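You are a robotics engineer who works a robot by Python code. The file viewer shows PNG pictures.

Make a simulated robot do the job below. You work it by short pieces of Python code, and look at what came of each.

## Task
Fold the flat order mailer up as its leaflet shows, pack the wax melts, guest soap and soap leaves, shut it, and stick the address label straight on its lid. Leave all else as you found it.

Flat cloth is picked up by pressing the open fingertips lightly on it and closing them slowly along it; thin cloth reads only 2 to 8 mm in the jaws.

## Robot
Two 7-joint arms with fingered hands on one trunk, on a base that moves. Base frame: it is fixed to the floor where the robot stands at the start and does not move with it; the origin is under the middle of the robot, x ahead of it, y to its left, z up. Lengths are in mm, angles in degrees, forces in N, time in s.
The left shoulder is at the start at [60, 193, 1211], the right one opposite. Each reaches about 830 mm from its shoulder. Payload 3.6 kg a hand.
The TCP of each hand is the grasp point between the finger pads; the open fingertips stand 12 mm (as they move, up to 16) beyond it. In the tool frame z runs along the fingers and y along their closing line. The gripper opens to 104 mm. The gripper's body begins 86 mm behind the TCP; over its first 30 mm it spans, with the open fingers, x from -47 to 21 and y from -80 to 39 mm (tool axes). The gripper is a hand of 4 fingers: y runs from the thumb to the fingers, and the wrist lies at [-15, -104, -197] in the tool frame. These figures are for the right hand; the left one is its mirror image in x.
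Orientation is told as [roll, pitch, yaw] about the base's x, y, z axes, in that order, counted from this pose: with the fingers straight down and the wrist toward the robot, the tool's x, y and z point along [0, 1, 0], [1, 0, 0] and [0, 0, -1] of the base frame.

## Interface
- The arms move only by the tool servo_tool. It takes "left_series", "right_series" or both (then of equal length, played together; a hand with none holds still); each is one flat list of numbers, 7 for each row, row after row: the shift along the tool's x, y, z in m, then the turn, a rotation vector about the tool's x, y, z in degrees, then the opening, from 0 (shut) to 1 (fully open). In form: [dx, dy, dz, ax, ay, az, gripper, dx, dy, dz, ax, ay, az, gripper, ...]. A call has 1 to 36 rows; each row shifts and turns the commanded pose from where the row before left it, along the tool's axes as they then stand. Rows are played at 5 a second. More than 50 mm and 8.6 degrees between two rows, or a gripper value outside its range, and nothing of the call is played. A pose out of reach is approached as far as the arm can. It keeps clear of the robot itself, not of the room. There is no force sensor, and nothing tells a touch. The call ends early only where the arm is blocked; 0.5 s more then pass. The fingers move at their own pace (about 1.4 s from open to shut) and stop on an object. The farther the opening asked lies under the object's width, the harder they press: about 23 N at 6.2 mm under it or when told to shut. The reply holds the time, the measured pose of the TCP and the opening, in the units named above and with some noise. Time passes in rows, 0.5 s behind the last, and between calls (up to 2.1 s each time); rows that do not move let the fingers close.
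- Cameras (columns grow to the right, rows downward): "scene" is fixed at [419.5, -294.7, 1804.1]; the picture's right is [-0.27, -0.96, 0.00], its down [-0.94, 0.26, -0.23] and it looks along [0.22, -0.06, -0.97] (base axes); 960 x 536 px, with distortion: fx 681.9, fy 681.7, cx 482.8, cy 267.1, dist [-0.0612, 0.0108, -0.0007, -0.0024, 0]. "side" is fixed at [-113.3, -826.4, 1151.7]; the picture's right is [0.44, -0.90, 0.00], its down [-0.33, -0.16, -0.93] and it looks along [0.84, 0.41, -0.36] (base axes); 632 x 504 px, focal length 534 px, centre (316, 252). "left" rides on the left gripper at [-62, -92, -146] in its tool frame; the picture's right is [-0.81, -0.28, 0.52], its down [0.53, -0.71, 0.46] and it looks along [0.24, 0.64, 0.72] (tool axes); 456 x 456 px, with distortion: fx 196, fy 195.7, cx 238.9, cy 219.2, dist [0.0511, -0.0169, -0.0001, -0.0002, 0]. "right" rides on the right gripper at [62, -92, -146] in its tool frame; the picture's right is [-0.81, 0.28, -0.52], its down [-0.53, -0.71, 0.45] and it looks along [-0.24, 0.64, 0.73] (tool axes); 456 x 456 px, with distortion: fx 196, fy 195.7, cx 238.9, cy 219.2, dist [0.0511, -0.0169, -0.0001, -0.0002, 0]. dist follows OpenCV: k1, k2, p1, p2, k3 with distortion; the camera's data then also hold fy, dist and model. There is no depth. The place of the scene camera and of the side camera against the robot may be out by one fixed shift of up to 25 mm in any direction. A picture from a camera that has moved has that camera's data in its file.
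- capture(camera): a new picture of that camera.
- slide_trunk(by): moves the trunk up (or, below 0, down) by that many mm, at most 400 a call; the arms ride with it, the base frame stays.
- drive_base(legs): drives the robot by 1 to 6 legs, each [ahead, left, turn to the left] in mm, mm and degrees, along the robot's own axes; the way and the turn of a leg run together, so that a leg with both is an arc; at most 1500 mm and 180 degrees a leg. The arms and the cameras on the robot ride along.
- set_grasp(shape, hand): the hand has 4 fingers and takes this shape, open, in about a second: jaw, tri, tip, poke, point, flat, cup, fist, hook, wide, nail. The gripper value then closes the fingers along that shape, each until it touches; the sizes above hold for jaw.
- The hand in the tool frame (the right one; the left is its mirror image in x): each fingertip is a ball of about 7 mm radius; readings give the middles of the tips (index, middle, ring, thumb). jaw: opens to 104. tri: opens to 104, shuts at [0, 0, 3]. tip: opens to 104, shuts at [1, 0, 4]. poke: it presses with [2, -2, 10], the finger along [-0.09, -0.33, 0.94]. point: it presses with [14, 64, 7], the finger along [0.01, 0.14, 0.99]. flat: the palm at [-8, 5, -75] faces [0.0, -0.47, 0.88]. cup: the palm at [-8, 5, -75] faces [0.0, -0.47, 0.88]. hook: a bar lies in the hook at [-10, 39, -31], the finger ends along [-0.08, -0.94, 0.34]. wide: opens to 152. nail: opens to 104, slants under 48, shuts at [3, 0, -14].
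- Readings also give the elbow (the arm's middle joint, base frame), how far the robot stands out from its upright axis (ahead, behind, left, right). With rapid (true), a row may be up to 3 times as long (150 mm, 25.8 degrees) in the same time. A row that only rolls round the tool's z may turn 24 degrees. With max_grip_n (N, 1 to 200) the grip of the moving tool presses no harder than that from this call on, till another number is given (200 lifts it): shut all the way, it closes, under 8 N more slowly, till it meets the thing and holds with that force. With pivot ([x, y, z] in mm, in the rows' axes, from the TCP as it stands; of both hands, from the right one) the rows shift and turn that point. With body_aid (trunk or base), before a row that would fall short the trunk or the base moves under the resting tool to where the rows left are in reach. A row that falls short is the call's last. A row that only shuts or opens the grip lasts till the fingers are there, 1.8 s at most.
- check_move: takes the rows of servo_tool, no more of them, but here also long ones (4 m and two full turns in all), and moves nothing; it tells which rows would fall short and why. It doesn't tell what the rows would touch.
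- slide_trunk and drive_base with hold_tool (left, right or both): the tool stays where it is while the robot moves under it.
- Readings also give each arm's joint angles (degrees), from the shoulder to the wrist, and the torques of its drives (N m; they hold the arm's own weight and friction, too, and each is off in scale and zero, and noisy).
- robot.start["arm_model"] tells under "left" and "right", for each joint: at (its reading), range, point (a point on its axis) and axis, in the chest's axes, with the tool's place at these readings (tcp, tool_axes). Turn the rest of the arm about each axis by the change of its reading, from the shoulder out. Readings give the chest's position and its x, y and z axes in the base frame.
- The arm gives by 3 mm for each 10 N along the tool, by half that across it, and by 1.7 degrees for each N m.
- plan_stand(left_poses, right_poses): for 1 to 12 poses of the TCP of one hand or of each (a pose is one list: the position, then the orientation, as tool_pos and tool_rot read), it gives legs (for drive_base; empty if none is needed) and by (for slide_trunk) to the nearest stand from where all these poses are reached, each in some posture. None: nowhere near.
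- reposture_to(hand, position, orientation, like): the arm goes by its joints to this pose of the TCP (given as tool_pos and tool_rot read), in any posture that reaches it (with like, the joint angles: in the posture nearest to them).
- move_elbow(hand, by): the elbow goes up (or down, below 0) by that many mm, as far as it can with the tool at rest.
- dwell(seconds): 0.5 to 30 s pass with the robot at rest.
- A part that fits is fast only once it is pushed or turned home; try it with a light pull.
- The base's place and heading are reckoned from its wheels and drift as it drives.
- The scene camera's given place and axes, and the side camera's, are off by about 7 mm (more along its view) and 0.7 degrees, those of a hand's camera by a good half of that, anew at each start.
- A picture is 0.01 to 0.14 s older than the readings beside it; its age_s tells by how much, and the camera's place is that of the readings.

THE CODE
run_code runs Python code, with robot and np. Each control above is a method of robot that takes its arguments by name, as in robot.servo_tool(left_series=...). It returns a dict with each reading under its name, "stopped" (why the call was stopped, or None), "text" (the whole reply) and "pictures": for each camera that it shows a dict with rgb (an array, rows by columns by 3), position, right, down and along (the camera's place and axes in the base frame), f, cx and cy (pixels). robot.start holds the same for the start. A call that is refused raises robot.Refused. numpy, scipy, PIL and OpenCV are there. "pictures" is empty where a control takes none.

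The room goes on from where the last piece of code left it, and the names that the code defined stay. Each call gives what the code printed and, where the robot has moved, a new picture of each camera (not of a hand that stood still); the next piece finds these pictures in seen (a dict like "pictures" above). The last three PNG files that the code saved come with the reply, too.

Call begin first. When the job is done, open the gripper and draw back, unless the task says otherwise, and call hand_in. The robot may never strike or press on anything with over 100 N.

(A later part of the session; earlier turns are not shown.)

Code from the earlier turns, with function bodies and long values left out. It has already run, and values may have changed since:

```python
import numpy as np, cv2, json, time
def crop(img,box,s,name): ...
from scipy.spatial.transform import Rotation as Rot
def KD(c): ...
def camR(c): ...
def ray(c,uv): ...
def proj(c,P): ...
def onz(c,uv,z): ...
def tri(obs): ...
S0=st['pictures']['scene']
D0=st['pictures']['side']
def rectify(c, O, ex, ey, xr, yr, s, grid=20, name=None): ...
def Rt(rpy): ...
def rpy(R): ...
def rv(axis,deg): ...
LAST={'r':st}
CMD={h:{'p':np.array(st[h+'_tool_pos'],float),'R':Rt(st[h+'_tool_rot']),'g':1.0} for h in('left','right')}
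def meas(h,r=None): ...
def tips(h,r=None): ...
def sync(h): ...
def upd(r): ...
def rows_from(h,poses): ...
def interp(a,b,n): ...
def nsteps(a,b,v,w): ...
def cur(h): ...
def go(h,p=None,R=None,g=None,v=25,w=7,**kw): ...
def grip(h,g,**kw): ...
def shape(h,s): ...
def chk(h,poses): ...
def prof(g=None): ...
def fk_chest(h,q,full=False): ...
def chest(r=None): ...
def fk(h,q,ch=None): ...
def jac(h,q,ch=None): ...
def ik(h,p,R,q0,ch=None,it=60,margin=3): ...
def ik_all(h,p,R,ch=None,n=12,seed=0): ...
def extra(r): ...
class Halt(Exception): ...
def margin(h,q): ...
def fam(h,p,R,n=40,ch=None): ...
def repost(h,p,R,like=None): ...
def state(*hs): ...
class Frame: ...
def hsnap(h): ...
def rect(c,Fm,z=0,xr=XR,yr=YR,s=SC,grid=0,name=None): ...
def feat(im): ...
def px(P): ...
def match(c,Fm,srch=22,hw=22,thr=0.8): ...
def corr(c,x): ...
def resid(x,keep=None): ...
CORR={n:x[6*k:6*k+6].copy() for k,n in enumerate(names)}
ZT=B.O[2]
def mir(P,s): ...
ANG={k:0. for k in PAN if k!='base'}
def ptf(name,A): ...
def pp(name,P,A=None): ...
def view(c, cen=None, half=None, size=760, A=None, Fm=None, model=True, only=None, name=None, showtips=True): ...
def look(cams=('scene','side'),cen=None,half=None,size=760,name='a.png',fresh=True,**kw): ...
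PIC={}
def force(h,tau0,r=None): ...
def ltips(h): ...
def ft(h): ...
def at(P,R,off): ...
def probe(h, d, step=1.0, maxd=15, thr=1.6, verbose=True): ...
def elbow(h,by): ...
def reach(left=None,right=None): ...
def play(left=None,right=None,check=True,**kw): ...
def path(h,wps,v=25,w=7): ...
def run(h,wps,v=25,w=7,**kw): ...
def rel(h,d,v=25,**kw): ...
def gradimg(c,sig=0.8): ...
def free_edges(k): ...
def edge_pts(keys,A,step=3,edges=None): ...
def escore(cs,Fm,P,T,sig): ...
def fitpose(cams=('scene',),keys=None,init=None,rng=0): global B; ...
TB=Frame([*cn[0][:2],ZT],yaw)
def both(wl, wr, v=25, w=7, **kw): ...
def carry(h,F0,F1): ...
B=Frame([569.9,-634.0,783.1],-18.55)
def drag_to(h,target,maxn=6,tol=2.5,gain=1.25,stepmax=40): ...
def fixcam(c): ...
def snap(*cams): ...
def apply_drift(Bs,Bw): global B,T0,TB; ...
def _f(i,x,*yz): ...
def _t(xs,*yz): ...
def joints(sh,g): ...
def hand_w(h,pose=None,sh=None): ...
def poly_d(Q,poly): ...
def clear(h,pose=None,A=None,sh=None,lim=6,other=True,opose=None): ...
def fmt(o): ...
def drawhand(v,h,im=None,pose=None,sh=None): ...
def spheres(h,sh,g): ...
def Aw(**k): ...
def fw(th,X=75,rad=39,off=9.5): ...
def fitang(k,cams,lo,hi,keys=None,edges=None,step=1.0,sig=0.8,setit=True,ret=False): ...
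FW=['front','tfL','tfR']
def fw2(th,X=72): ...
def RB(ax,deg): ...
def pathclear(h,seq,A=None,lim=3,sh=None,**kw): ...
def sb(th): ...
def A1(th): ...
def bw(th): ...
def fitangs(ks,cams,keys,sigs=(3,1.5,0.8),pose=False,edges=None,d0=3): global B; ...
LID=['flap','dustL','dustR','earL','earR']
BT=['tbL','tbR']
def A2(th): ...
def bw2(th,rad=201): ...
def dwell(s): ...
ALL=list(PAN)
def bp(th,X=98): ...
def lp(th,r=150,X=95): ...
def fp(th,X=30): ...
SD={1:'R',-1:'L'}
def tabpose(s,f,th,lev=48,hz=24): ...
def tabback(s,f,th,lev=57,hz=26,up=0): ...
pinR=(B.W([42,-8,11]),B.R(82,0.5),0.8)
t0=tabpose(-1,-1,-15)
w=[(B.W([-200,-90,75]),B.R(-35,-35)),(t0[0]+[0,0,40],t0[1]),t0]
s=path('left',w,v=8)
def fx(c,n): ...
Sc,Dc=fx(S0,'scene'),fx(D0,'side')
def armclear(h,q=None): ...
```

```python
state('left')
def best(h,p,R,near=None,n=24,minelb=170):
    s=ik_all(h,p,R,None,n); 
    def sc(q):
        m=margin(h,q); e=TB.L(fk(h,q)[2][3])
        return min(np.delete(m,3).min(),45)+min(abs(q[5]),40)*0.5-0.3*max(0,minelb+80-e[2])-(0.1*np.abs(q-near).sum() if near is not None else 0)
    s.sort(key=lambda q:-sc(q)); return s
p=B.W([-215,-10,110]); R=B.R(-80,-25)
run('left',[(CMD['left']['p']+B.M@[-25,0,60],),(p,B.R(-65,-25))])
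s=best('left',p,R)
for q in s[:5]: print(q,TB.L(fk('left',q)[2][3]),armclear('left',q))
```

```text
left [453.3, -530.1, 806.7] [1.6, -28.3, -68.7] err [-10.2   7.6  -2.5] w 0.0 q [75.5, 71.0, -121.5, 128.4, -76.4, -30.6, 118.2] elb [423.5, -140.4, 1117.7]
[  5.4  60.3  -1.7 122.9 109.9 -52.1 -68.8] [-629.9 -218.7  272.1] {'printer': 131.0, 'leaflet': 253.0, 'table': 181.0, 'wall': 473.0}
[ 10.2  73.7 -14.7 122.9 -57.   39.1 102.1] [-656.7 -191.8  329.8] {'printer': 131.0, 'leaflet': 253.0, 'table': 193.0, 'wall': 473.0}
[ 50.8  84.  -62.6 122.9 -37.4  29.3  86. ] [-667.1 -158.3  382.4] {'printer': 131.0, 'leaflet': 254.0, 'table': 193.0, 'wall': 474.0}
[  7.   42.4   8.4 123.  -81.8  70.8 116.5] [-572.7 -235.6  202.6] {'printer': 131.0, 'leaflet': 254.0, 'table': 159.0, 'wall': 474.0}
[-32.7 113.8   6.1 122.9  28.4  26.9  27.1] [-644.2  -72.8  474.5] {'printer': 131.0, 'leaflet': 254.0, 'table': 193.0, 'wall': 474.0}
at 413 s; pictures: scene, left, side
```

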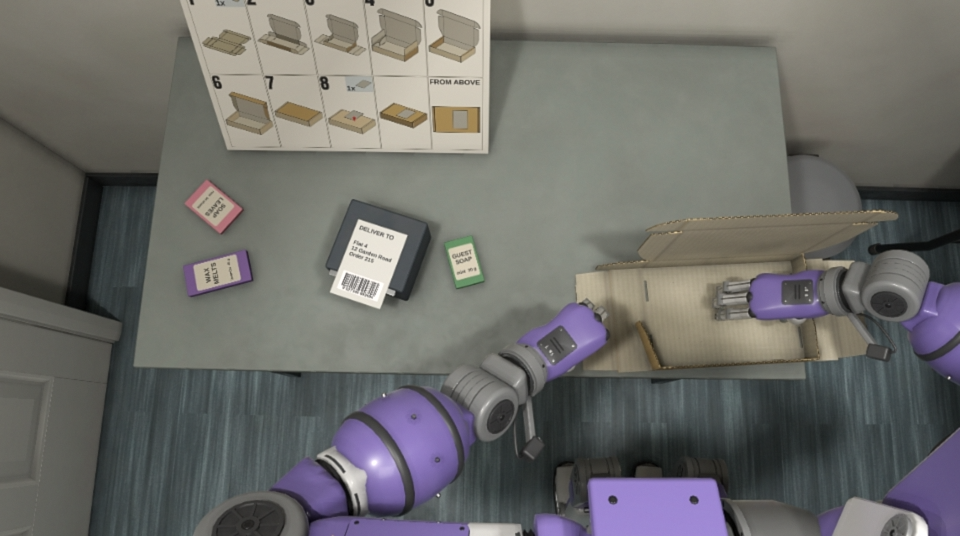

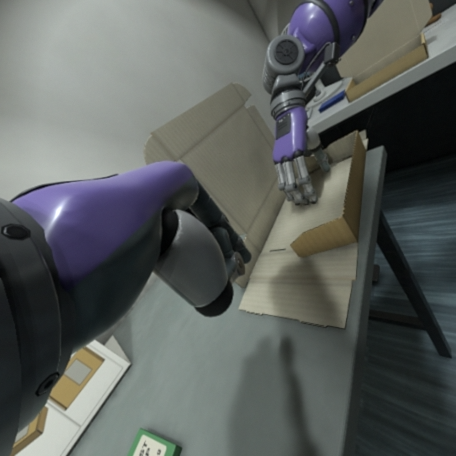

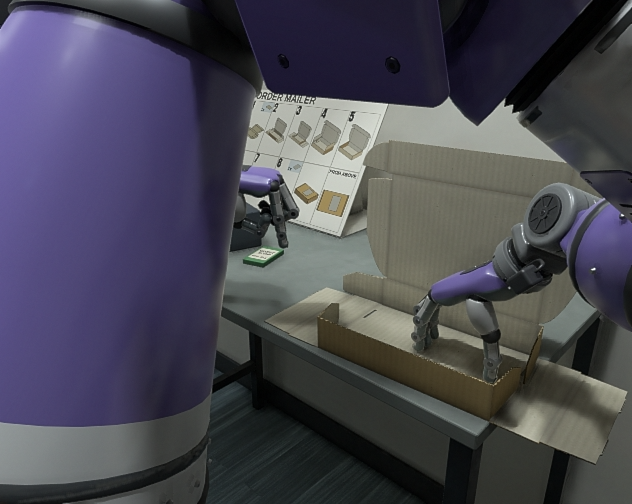

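```python
_play2=play
def play(left=None,right=None,warn=4.5,**kw):
    r=_play2(left,right,**kw)
    for h,s in(('left',left),('right',right)):
        if s:
            e=B.M.T@(meas(h)[0]-CMD[h]['p']); a=np.degrees(Rot.from_matrix(meas(h)[1].T@CMD[h]['R']).magnitude()); m=margin(h,np.array(r[h+'_joint angles']))
            if np.linalg.norm(e)>warn or a>1.5 or m.min()<2: print(f'  [{h} off by {e} mm, {a:.1f} deg; joint {m.argmin()+1} margin {m.min():.0f}]')
    return r
state('left'); q,e=ik('left',p,R,[20,65,-25,123,-55,45,100]); print(q); repost('left',p,R,q); state('left')
t0=tabpose(-1,-1,55)
run('left',[(t0[0]+[0,0,50],t0[1]),t0]); run('left',[tabpose(-1,-1,t) for t in np.arange(60,131.1,5)]+[tabpose(-1,-1,131)]); state('left'); print(armclear('left'))
PIC.update(snap('scene','side','left','right')); ANG['tfL']=127; fitangs(['front','tfL'],('scene','left','right','side'),FW)
run('left',[tabpose(-1,-1,t) for t in np.arange(122,50,-8)])
PIC.update(snap('scene','side','left','right')); fitang('tfL',('scene','right','side'),50,120); fitangs(['front','tfL'],('scene','left','right','side'),FW,sigs=(1.5,.8))
t0=tabpose(-1,1,-12)
w=[(B.W([-200,-10,65]),B.R(-80,-28)),(B.W([-200,70,70]),t0[1]),(t0[0]+B.M@[-8,5,40],),t0]
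s=path('left',w,v=8); print(pathclear('left',s,lim=6),reach(left=path('left',w+[tabpose(-1,1,t) for t in range(0,126,5)])))
q,e=ik('left',t0[0],t0[1],LAST['r']['left_joint angles']); print(q,armclear('left',q)); state('left')
```

```text
left [489.2, -475.1, 891.4] [1.7, -25.6, -69.6] err [-18.8  12.1  -1.7] w 0.0 q [84.8, 93.4, -111.8, 137.9, -92.0, -7.0, 141.1] elb [346.3, -88.4, 1197.3]
[ 12.9  75.8 -18.6 122.9 -54.3  37.2 100.1]
left [506.8, -487.1, 892.9] [-0.2, -24.9, -92.4] err [-1.2  0.1 -0.2] w 0.0 q [13.1, 76.2, -18.8, 123.2, -54.1, 37.0, 100.2] elb [350.7, -105.6, 1124.9]
left [458.5, -595.9, 809.0] [0.0, -28.0, -110.7] err [-1.   1.1  0.2] w 0.0 q [32.6, 46.5, -40.6, 109.0, -76.1, 53.9, 100.6] elb [372.2, -195.8, 988.1]
{'printer': 89.0, 'leaflet': 226.0, 'table': 92.0, 'wall': 432.0}
{'front': 89.9, 'tfL': 129.1} score 1.17 
tfL = 86.0  by cam: [('scene', 86.0, 0.44), ('right', 85.0, 0.43), ('side', 87.0, 0.78)]
{'front': 89.9, 'tfL': 86.4} score 1.25 
 []
[ 52.5  38.3 -38.4  72.8 -65.3  75.5  94.2] {'printer': 34.0, 'leaflet': 76.0, 'table': 92.0, 'wall': 296.0}
left [462.1, -538.4, 809.8] [-0.2, -27.9, -76.4] err [-1.5 -0.7  0.6] w 0.0 q [5.4, 61.9, -31.5, 124.8, -84.6, 12.7, 115.4] elb [307.3, -120.4, 1052.3]
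at 424 s; pictures: scene, left, side
```

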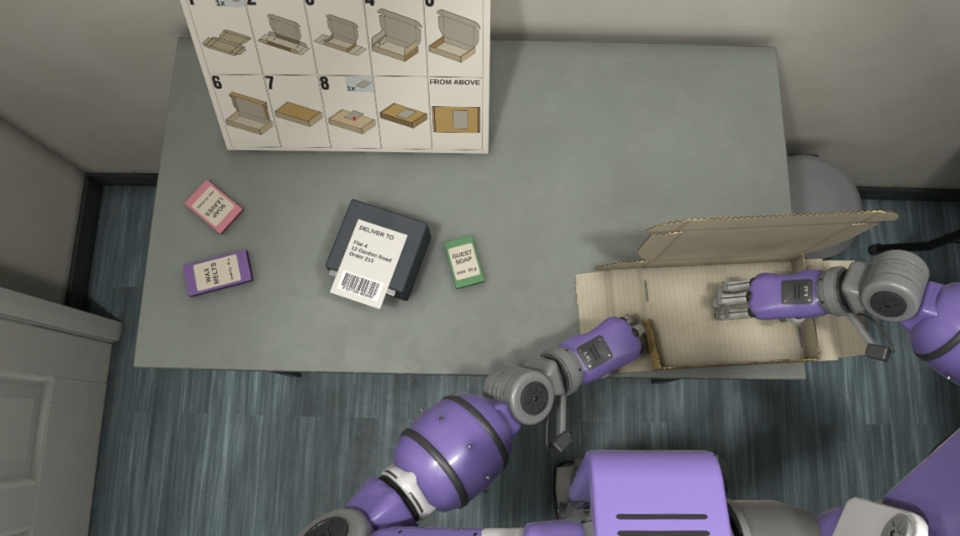

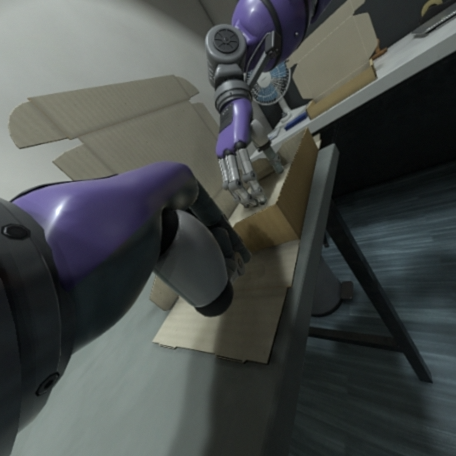

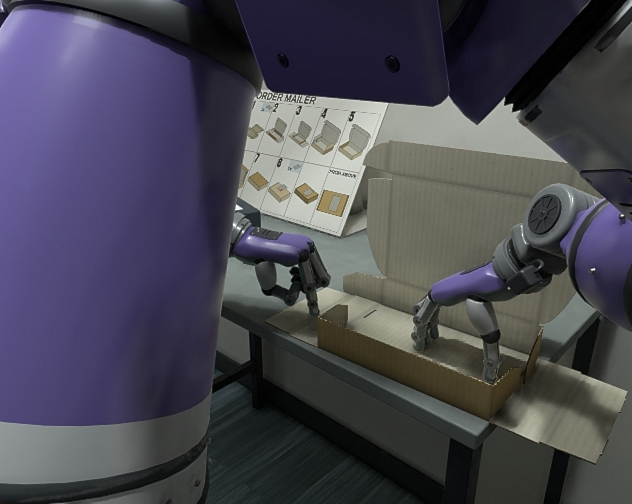

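```python
_tp=tabpose
def tabpose(s,f,th,lev=48,hz=25):
    if f<0: return _tp(s,f,th,lev,hz)
    k='tb'+SD[s]; PKs=np.array([s*2.3,2.5,3.6])
    R=RB([1,0,0],np.interp(th,[0,70,135],[-8,-3,3]))@B.R(s*np.interp(th,[0,50,135],[92,82,62]),np.interp(th,[0,100],[-14,-26]))
    return (at(pp(k,(s*(118.5+lev),f*(78.7+hz),-9),Aw(**{k:th})),R,PKs),R,1.0)
t0=tabpose(-1,1,-12)
w=[(B.W([-200,-10,65]),B.R(-75,-18)),(B.W([-200,70,70]),t0[1]),(t0[0]+B.M@[-8,5,40],),t0]
print(pathclear('left',path('left',w,v=8),lim=6))
for t in(0,30,60,90,120): print(t,fmt(clear('left',tabpose(-1,1,t),Aw(tbL=max(0,t-2)),lim=7)))
run('left',w[:2]); print(armclear('left')); run('left',w[2:]); print(armclear('left'))
run('left',[tabpose(-1,1,t) for t in np.arange(-4,124.1,4)]); state('left')
PIC.update(snap('scene','side','left','right')); ANG['tbL']=122; fitangs(['back','tbL'],('scene','left','right','side'),BT+LID)
run('left',[tabpose(-1,1,t) for t in np.arange(116,50,-8)])
PIC.update(snap('scene','side','left','right')); fitang('tbL',('scene','left','right','side'),50,120); fitangs(['back','tbL'],('scene','left','right','side'),BT+LID,sigs=(1.5,.8))
look(('scene','side','left','right'),[-110,20,20],130,fresh=False,name='b.png')
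```

```text
0 tbL/index.2:0.4, tbL/index.tip:0.4, tbL/index.1:0.5
30 tbL/index.1:-1.9, tbL/index.2:-1.6, tbL/index.tip:-0.7, dustL/middle.0:1.4, dustL/palm:6.0
60 tbL/index.1:-1.7, tbL/index.2:-1.3, tbL/index.tip:-0.3, dustL/ring.0:1.2, dustL/palm:1.8
90 tbL/index.1:-0.4, tbL/index.2:-0.3, tbL/index.tip:-0.1, dustL/palm:4.3
120 tbL/index.tip:-0.1, tbL/index.2:0.3, tbL/index.1:1.0
{'printer': 89.0, 'leaflet': 110.0, 'table': 162.0, 'wall': 330.0}
{'printer': 68.0, 'leaflet': 85.0, 'table': 127.0, 'wall': 299.0}
left [526.6, -606.1, 810.1] [2.0, -27.0, -77.8] err [-0.4 -0.5  0. ] w 0.0 q [22.5, 45.9, -34.5, 117.1, -109.9, 27.7, 138.7] elb [331.1, -190.0, 980.2]
{'back': 91.4, 'tbL': 125.9} score 0.90 
tbL = 93.0  by cam: [('scene', 93.0, 0.26), ('left', 95.0, 0.25), ('right', 93.0, 0.54), ('side', 93.0, 0.43)]
{'back': 91.6, 'tbL': 93.4} score 1.07
at 436 s; pictures: scene, left, side, b.png
```

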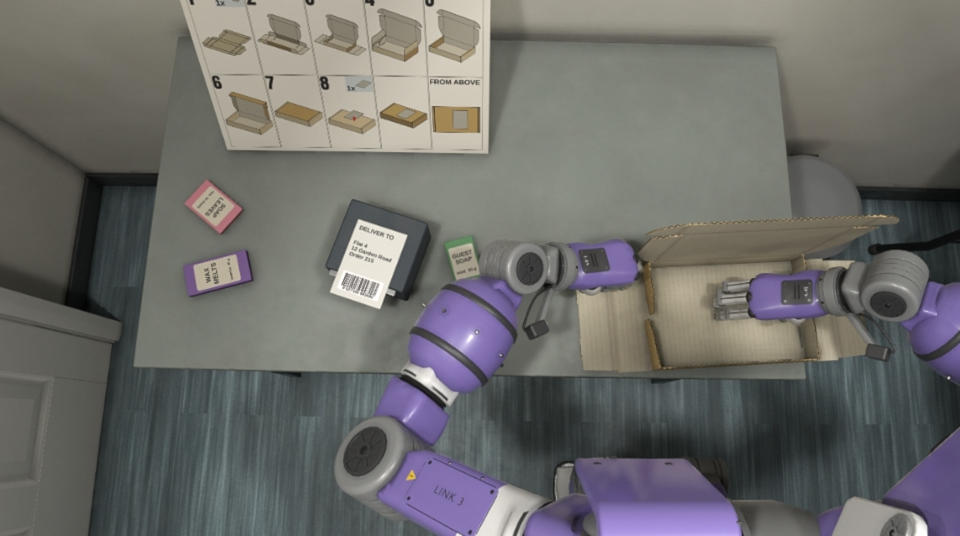

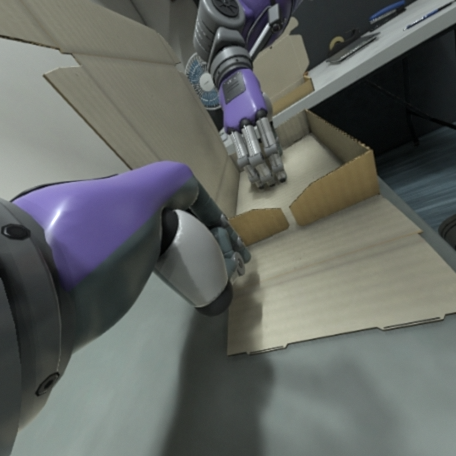

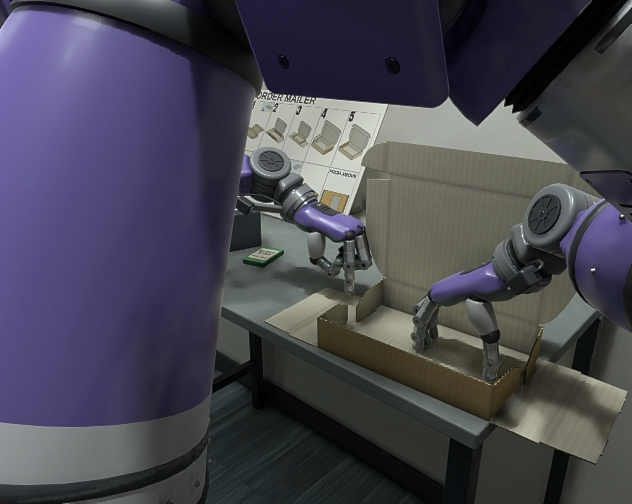

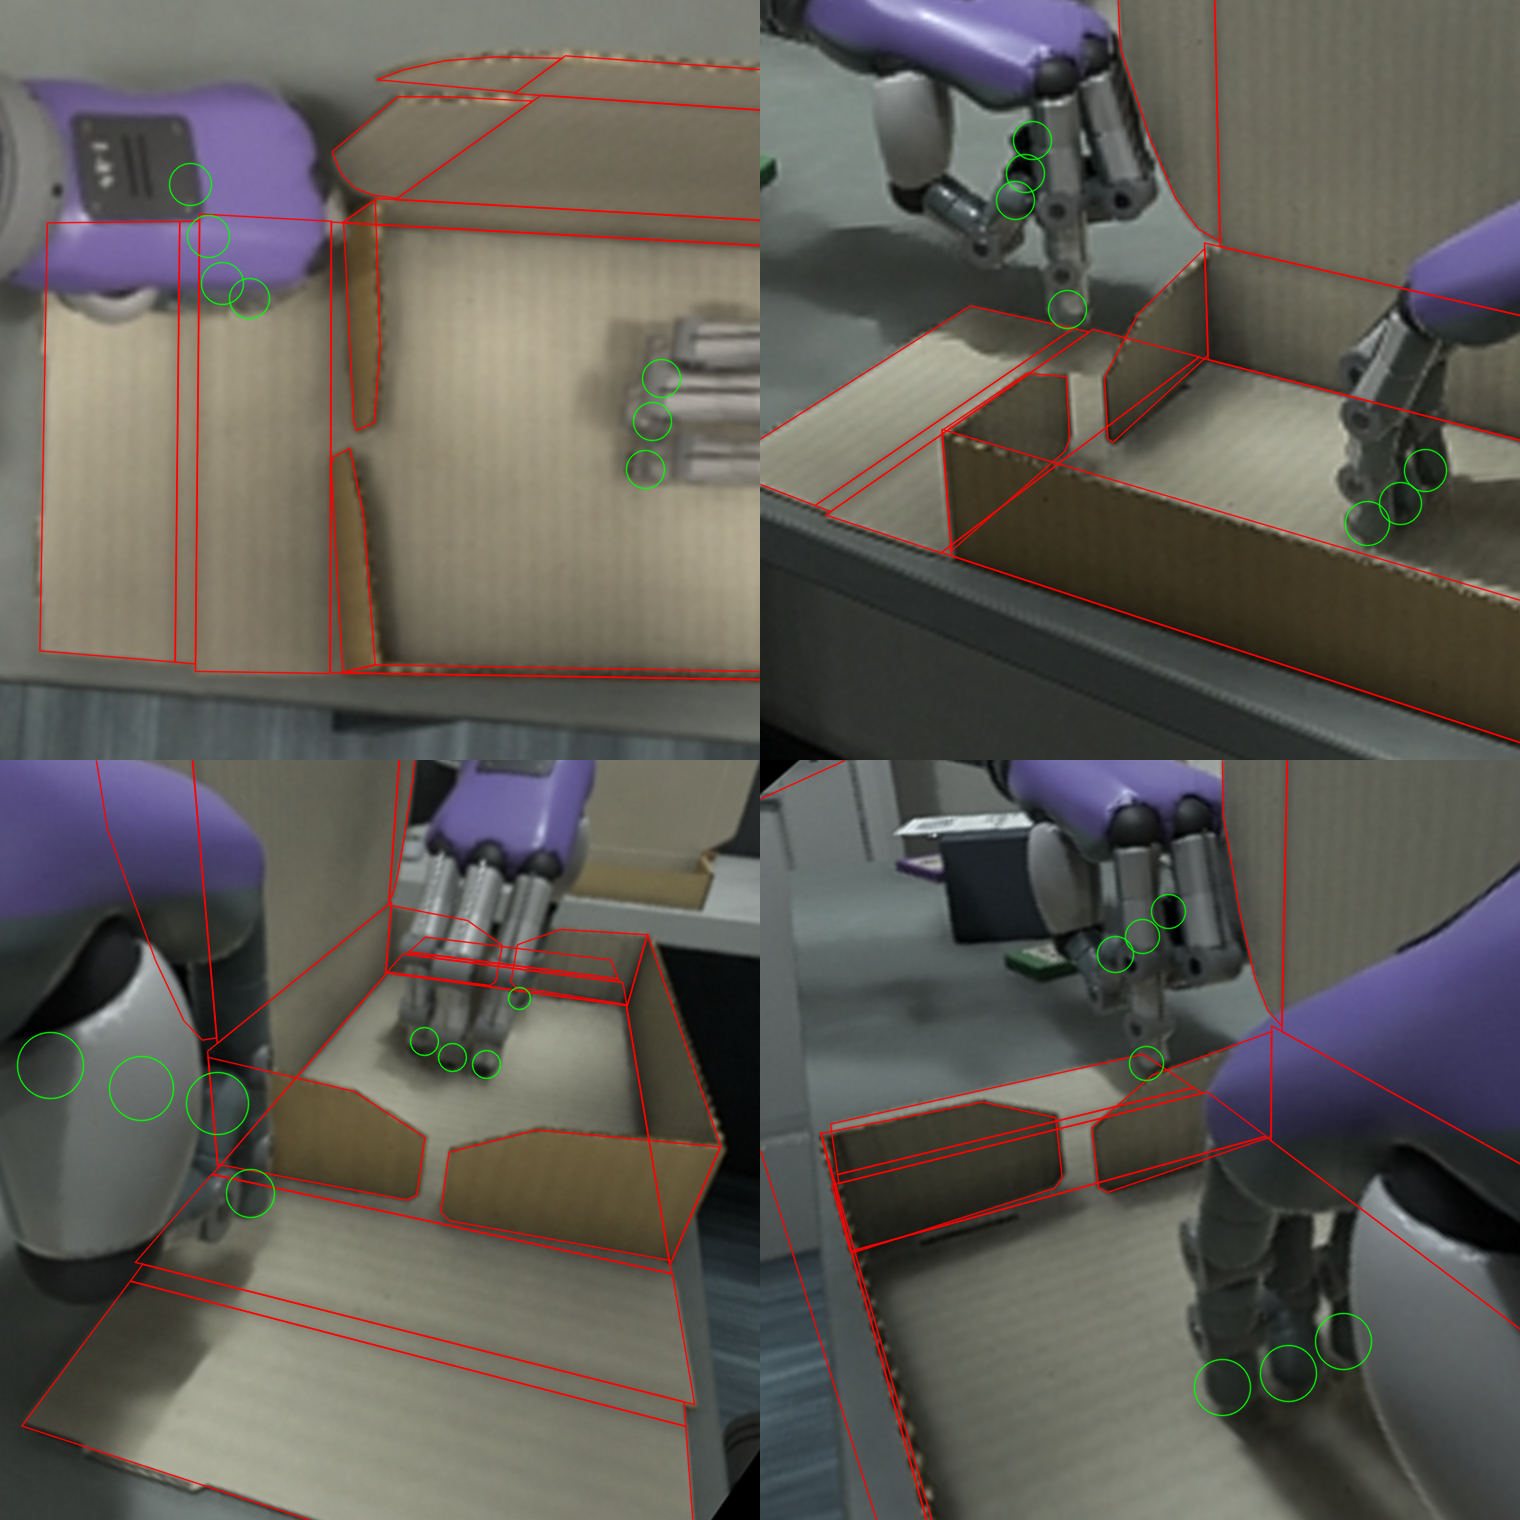

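```python
def tabback(s,f,th,lev=60,hz=26,up=0):
    k=('tf' if f<0 else 'tb')+SD[s]; PKs=np.array([s*2.3,2.5,3.6]); R=B.R(s*58,-14)
    return (at(pp(k,(s*(118.5+lev),f*(78.7+hz),9),Aw(**{k:th}))+[0,0,up],R,PKs),R,1.0)
w=[(B.W([-160,15,65]),B.R(-65,-20)),tabback(-1,1,104,up=38),tabback(-1,1,104)]
s=path('left',w,v=8); print(pathclear('left',s,lim=6),reach(left=s))
run('left',w); run('left',[tabback(-1,1,t) for t in np.arange(100,89.9,-2)]); run('left',[tabback(-1,1,t) for t in (95,102)]+[tabback(-1,1,102,up=45),(B.W([-170,-10,90]),B.R(-70,-15))])
PIC.update(snap('scene','side','left','right')); fitangs(['back','tbL'],('scene','left','right','side'),BT+LID,sigs=(1.5,.8)); fitangs(['front','tfL','tfR','tbR'],('scene','left','right','side'),ALL,sigs=(1.5,.8),pose=True)
look(('scene','side','left','right'),[0,0,20],200,fresh=False,name='b.png'); print(TB.L(B.O),B.yaw-TB.yaw)
```

```text
dustL/ring.0:3.4, dustL/palm:5.3 []
{'back': 91.5, 'tbL': 82.2} score 0.83 
{'front': 90.1, 'tfL': 86.3, 'tfR': 88.3, 'tbR': 85.6} score 1.21 [ 0.  -0.3  0.2]
[-122.4   96.9    0. ] 3.9346033556406663
at 442 s; pictures: scene, left, side, b.png
```

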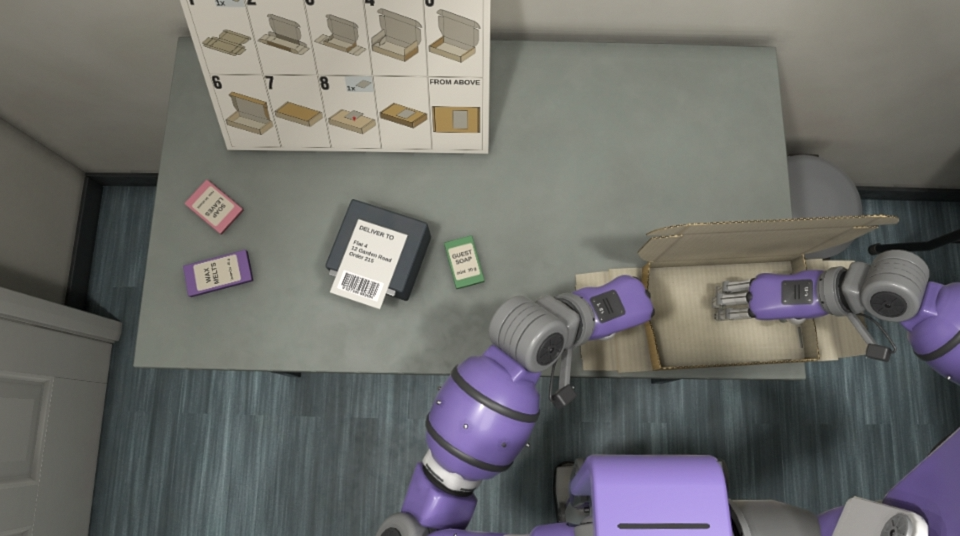

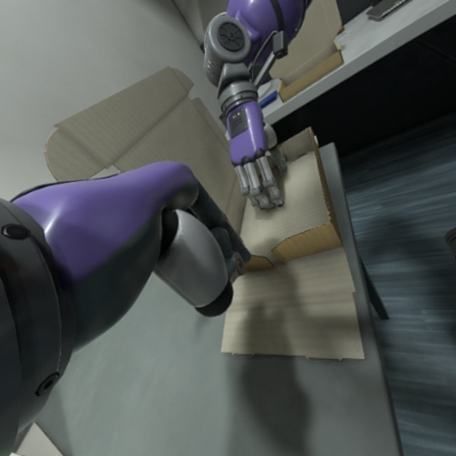

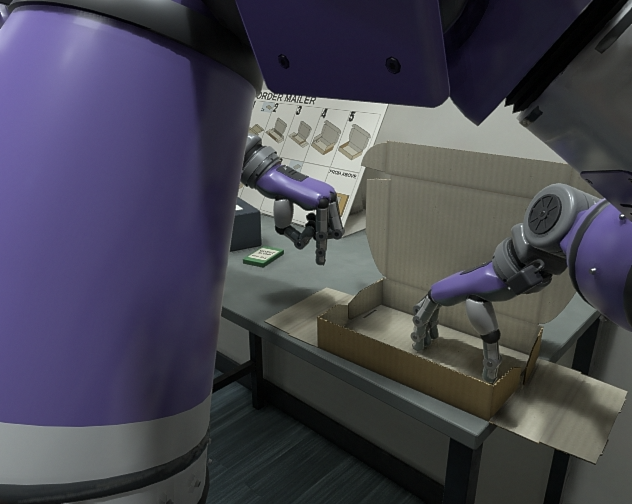

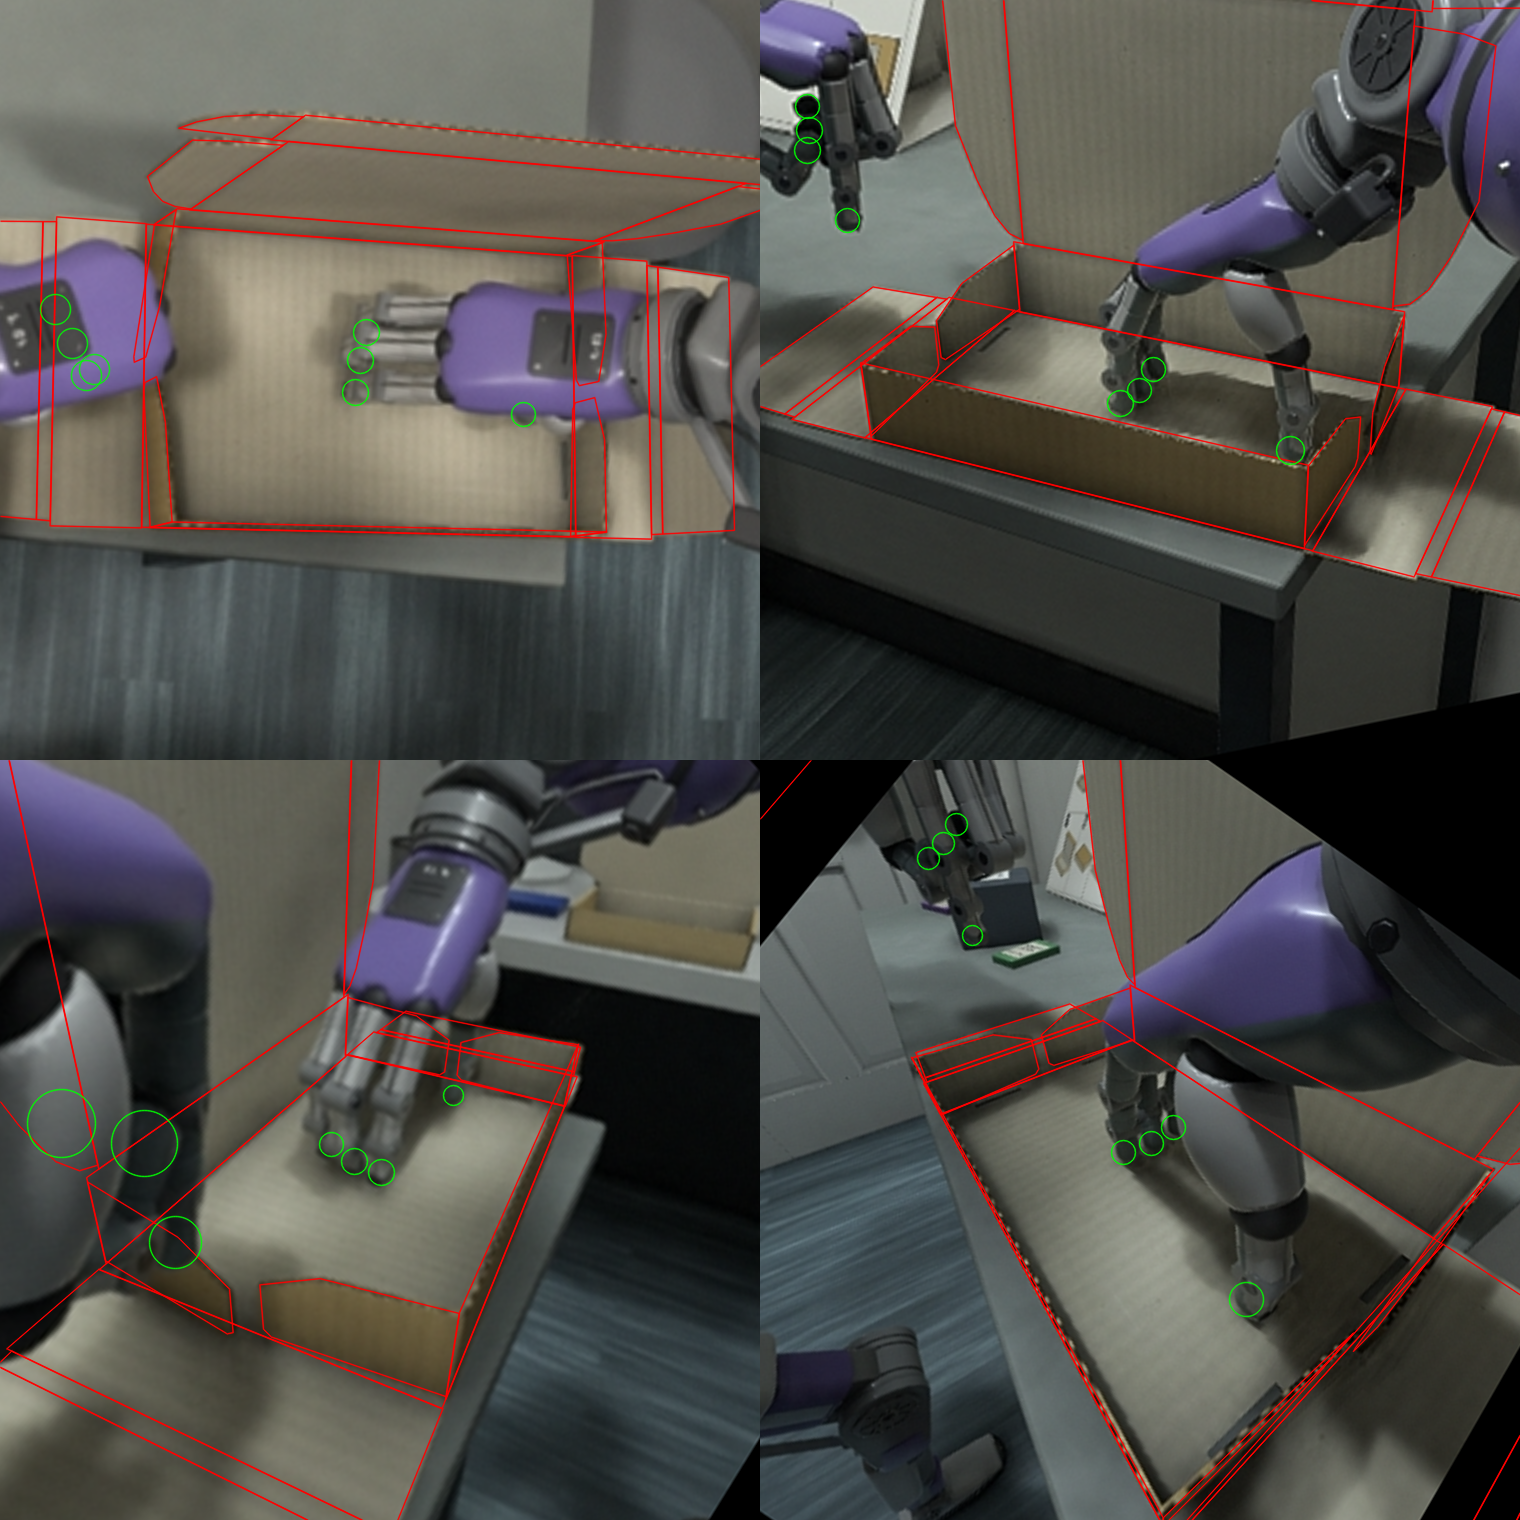

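```python
t0=tabpose(-1,1,68)
run('left',[(t0[0]+[0,0,45],t0[1]),t0]); run('left',[tabpose(-1,1,t) for t in (74,78,82,85,87,87)]); run('left',[tabpose(-1,1,t) for t in (80,68)]+[(t0[0]+B.M@[-10,-20,50],),(B.W([-170,-10,90]),B.R(-70,-15))])
PIC.update(snap('scene','side','left','right')); fitangs(['back','tbL'],('scene','left','right','side'),BT+LID,sigs=(1.5,.8))
shape('left','jaw'); grip('left',0.7)
run('right',[(CMD['right']['p']+[0,0,12],None,None,4),(CMD['right']['p']+[0,0,70],),(B.W([210,-10,95]),B.R(85,-20))]); shape('right','nail'); grip('right',0.44); TH=ft('right')[3]; print(TH)
pinL=(B.W([-45,-8,11]),B.R(-82,0.7),0.7)
w=[(pinL[0]+[0,0,70],pinL[1]),(pinL[0]+[0,0,4],)]
print(pathclear('left',path('left',w,v=8),lim=4))
run('left',w+[(pinL[0]+[0,0,-5],None,None,2)]); state(); print(ltips('left'))
PIC.update(snap('scene','side','left','right')); fitangs(['back','front'],('scene','left','right','side'),ALL,sigs=(1.5,.8),pose=True)
def SA(s,a,b,c): n=SD[s]; return Aw(**{'out'+n:a,'str'+n:b,'in'+n:c})
def swR(a):
    A=SA(1,a,min(a*0.4,7),min(a*0.3,5)); R=B.R(88,np.interp(a,[0,40,95],[-25,-18,-8]))
    return (at(pp('inR',(213,0,-9.5),A),R,TH),R,0.44),A
for a in(0,10,25,45,70,90): ps,A=swR(a); print(a,fmt(clear('right',ps,A,lim=7)))
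p0,R,_=swR(0)[0]; wp=[(p0+B.M@[25,0,60],R),(p0+B.M@[25,0,-4],None,None,12),(p0+B.M@[0,0,-4],None,None,6)]
print(pathclear('right',path('right',wp),lim=4),reach(right=path('right',wp+[swR(a)[0] for a in range(0,95,5)])))
```

```text
{'back': 88.9, 'tbL': 82.5} score 0.86 
[  1.5 -30.9 -14.8]
base/middle.tip:3.0, base/index.tip:3.6
left [472.2, -655.1, 792.2] [0.1, -0.1, -94.5] err [-0.6 -1.5  3.1] w 72.0 q [33.3, 22.8, -38.3, 117.2, -135.9, 76.5, 148.6] elb [353.7, -306.9, 922.1]
right [415.8, -901.8, 879.4] [0.1, -20.1, 72.4] err [-0.2  0.4  1.3] w 46.1 q [32.7, 75.1, -30.2, 102.0, -48.5, 63.1, 86.6] elb [106.3, -1054.9, 1120.7]
[[  0.5  -8.3   4.9]
 [ -2.4   8.1   5.4]
 [ -3.   24.5   9.1]
 [-88.7 -14.9   6.1]]
{'back': 88.9, 'front': 88.1} score 1.37 [ 0.8 -0.3 -0.2]
0 inR/thumb.tip:0.3, inR/thumb.2:1.0, inR/thumb.1:3.7
10 inR/thumb.tip:-0.0, inR/thumb.2:2.3, inR/thumb.1:6.3
25 inR/thumb.tip:-0.4, inR/thumb.2:3.6
45 inR/thumb.tip:-0.7, inR/thumb.2:4.5
70 inR/thumb.tip:-1.1, inR/thumb.2:5.1
90 inR/thumb.tip:-1.2, inR/thumb.2:5.1
inR/index.tip:4.0, strR/index.tip:4.0, outR/index.tip:4.0 []
at 458 s; pictures: scene, right, left, side
```

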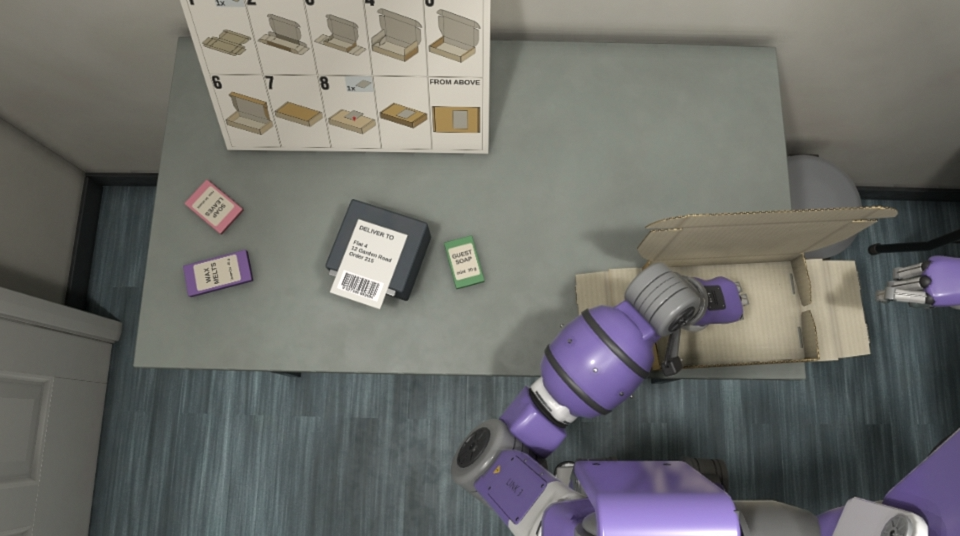

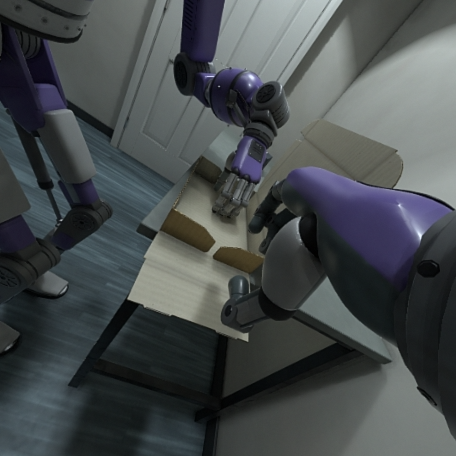

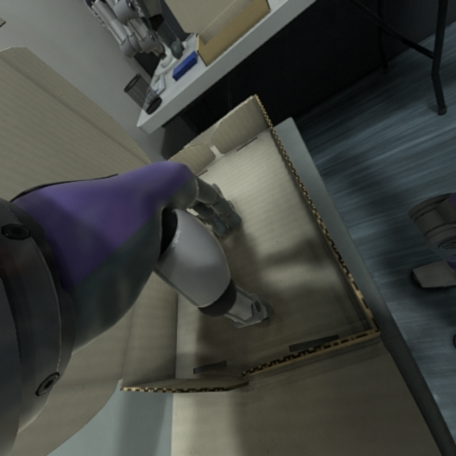

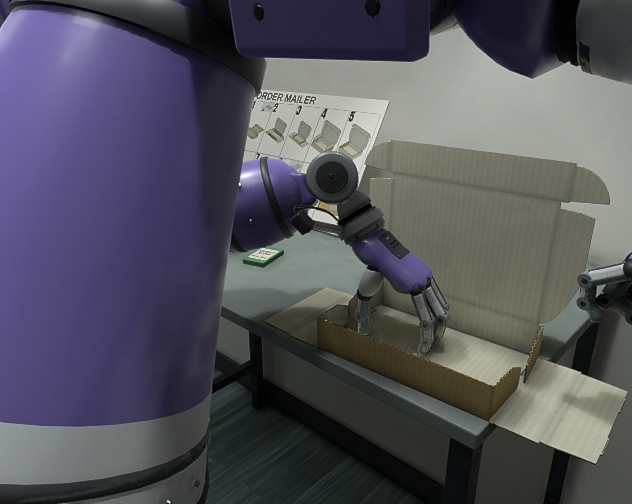

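```python
run('right',wp); run('right',[swR(a)[0] for a in np.arange(0,46,3)]); state()
ANG.update(swR(45)[1]); PIC.update(snap('scene','side','left','right'))
SE=lambda s:{'out'+SD[s]:[((s*122.5,-79),(s*169.5,-79)),((s*122.5,79),(s*169.5,79))]}
fitangs(['outR','strR'],('scene','left','right','side'),['outR','inR'],edges=SE(1))
look(('scene','side','left','right'),[130,0,40],130,fresh=False,name='a.png')
run('right',[swR(a)[0] for a in np.arange(48,94,3)]); state()
ANG.update(swR(90)[1]); PIC.update(snap('scene','side','left','right'))
fitangs(['outR','strR'],('scene','left','right','side'),['outR','inR'],edges=SE(1)); fitangs(['back','front','tfR','tbR'],('scene','left','right','side'),FW+BT+LID,sigs=(1.5,.8))
look(('scene','side','left','right'),[130,0,40],130,fresh=False,name='b.png')
```

```text
left [473.5, -654.7, 794.6] [0.3, -0.2, -94.3] err [ 0.7 -1.1  5.5] w 73.2 q [33.2, 22.9, -38.2, 117.4, -135.9, 76.4, 148.6] elb [355.7, -308.8, 923.4]
right [440.0, -849.3, 843.8] [-0.2, -17.1, 75.4] err [0.3 1.6 1.6] w 46.1 q [40.6, 65.1, -38.4, 103.5, -62.9, 60.8, 95.6] elb [137.7, -1039.7, 1077.4]
{'outR': 44.5, 'strR': 7.8} score 2.32 
left [474.2, -655.0, 793.7] [0.2, -0.2, -94.4] err [ 1.4 -1.4  4.6] w 73.0 q [33.2, 22.9, -38.2, 117.3, -135.9, 76.4, 148.6] elb [355.7, -308.8, 923.4]
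right [455.6, -784.3, 867.0] [-0.3, -8.3, 75.3] err [1.2 0.  2.5] w 46.0 q [50.8, 59.9, -45.9, 117.1, -84.6, 59.5, 123.7] elb [172.2, -1036.5, 1067.2]
{'outR': 89.6, 'strR': 12.2} score 1.15 
{'back': 89.0, 'front': 88.9, 'tfR': 91.2, 'tbR': 90.9} score 0.86
at 469 s; pictures: scene, right, side, a.png, b.png
```

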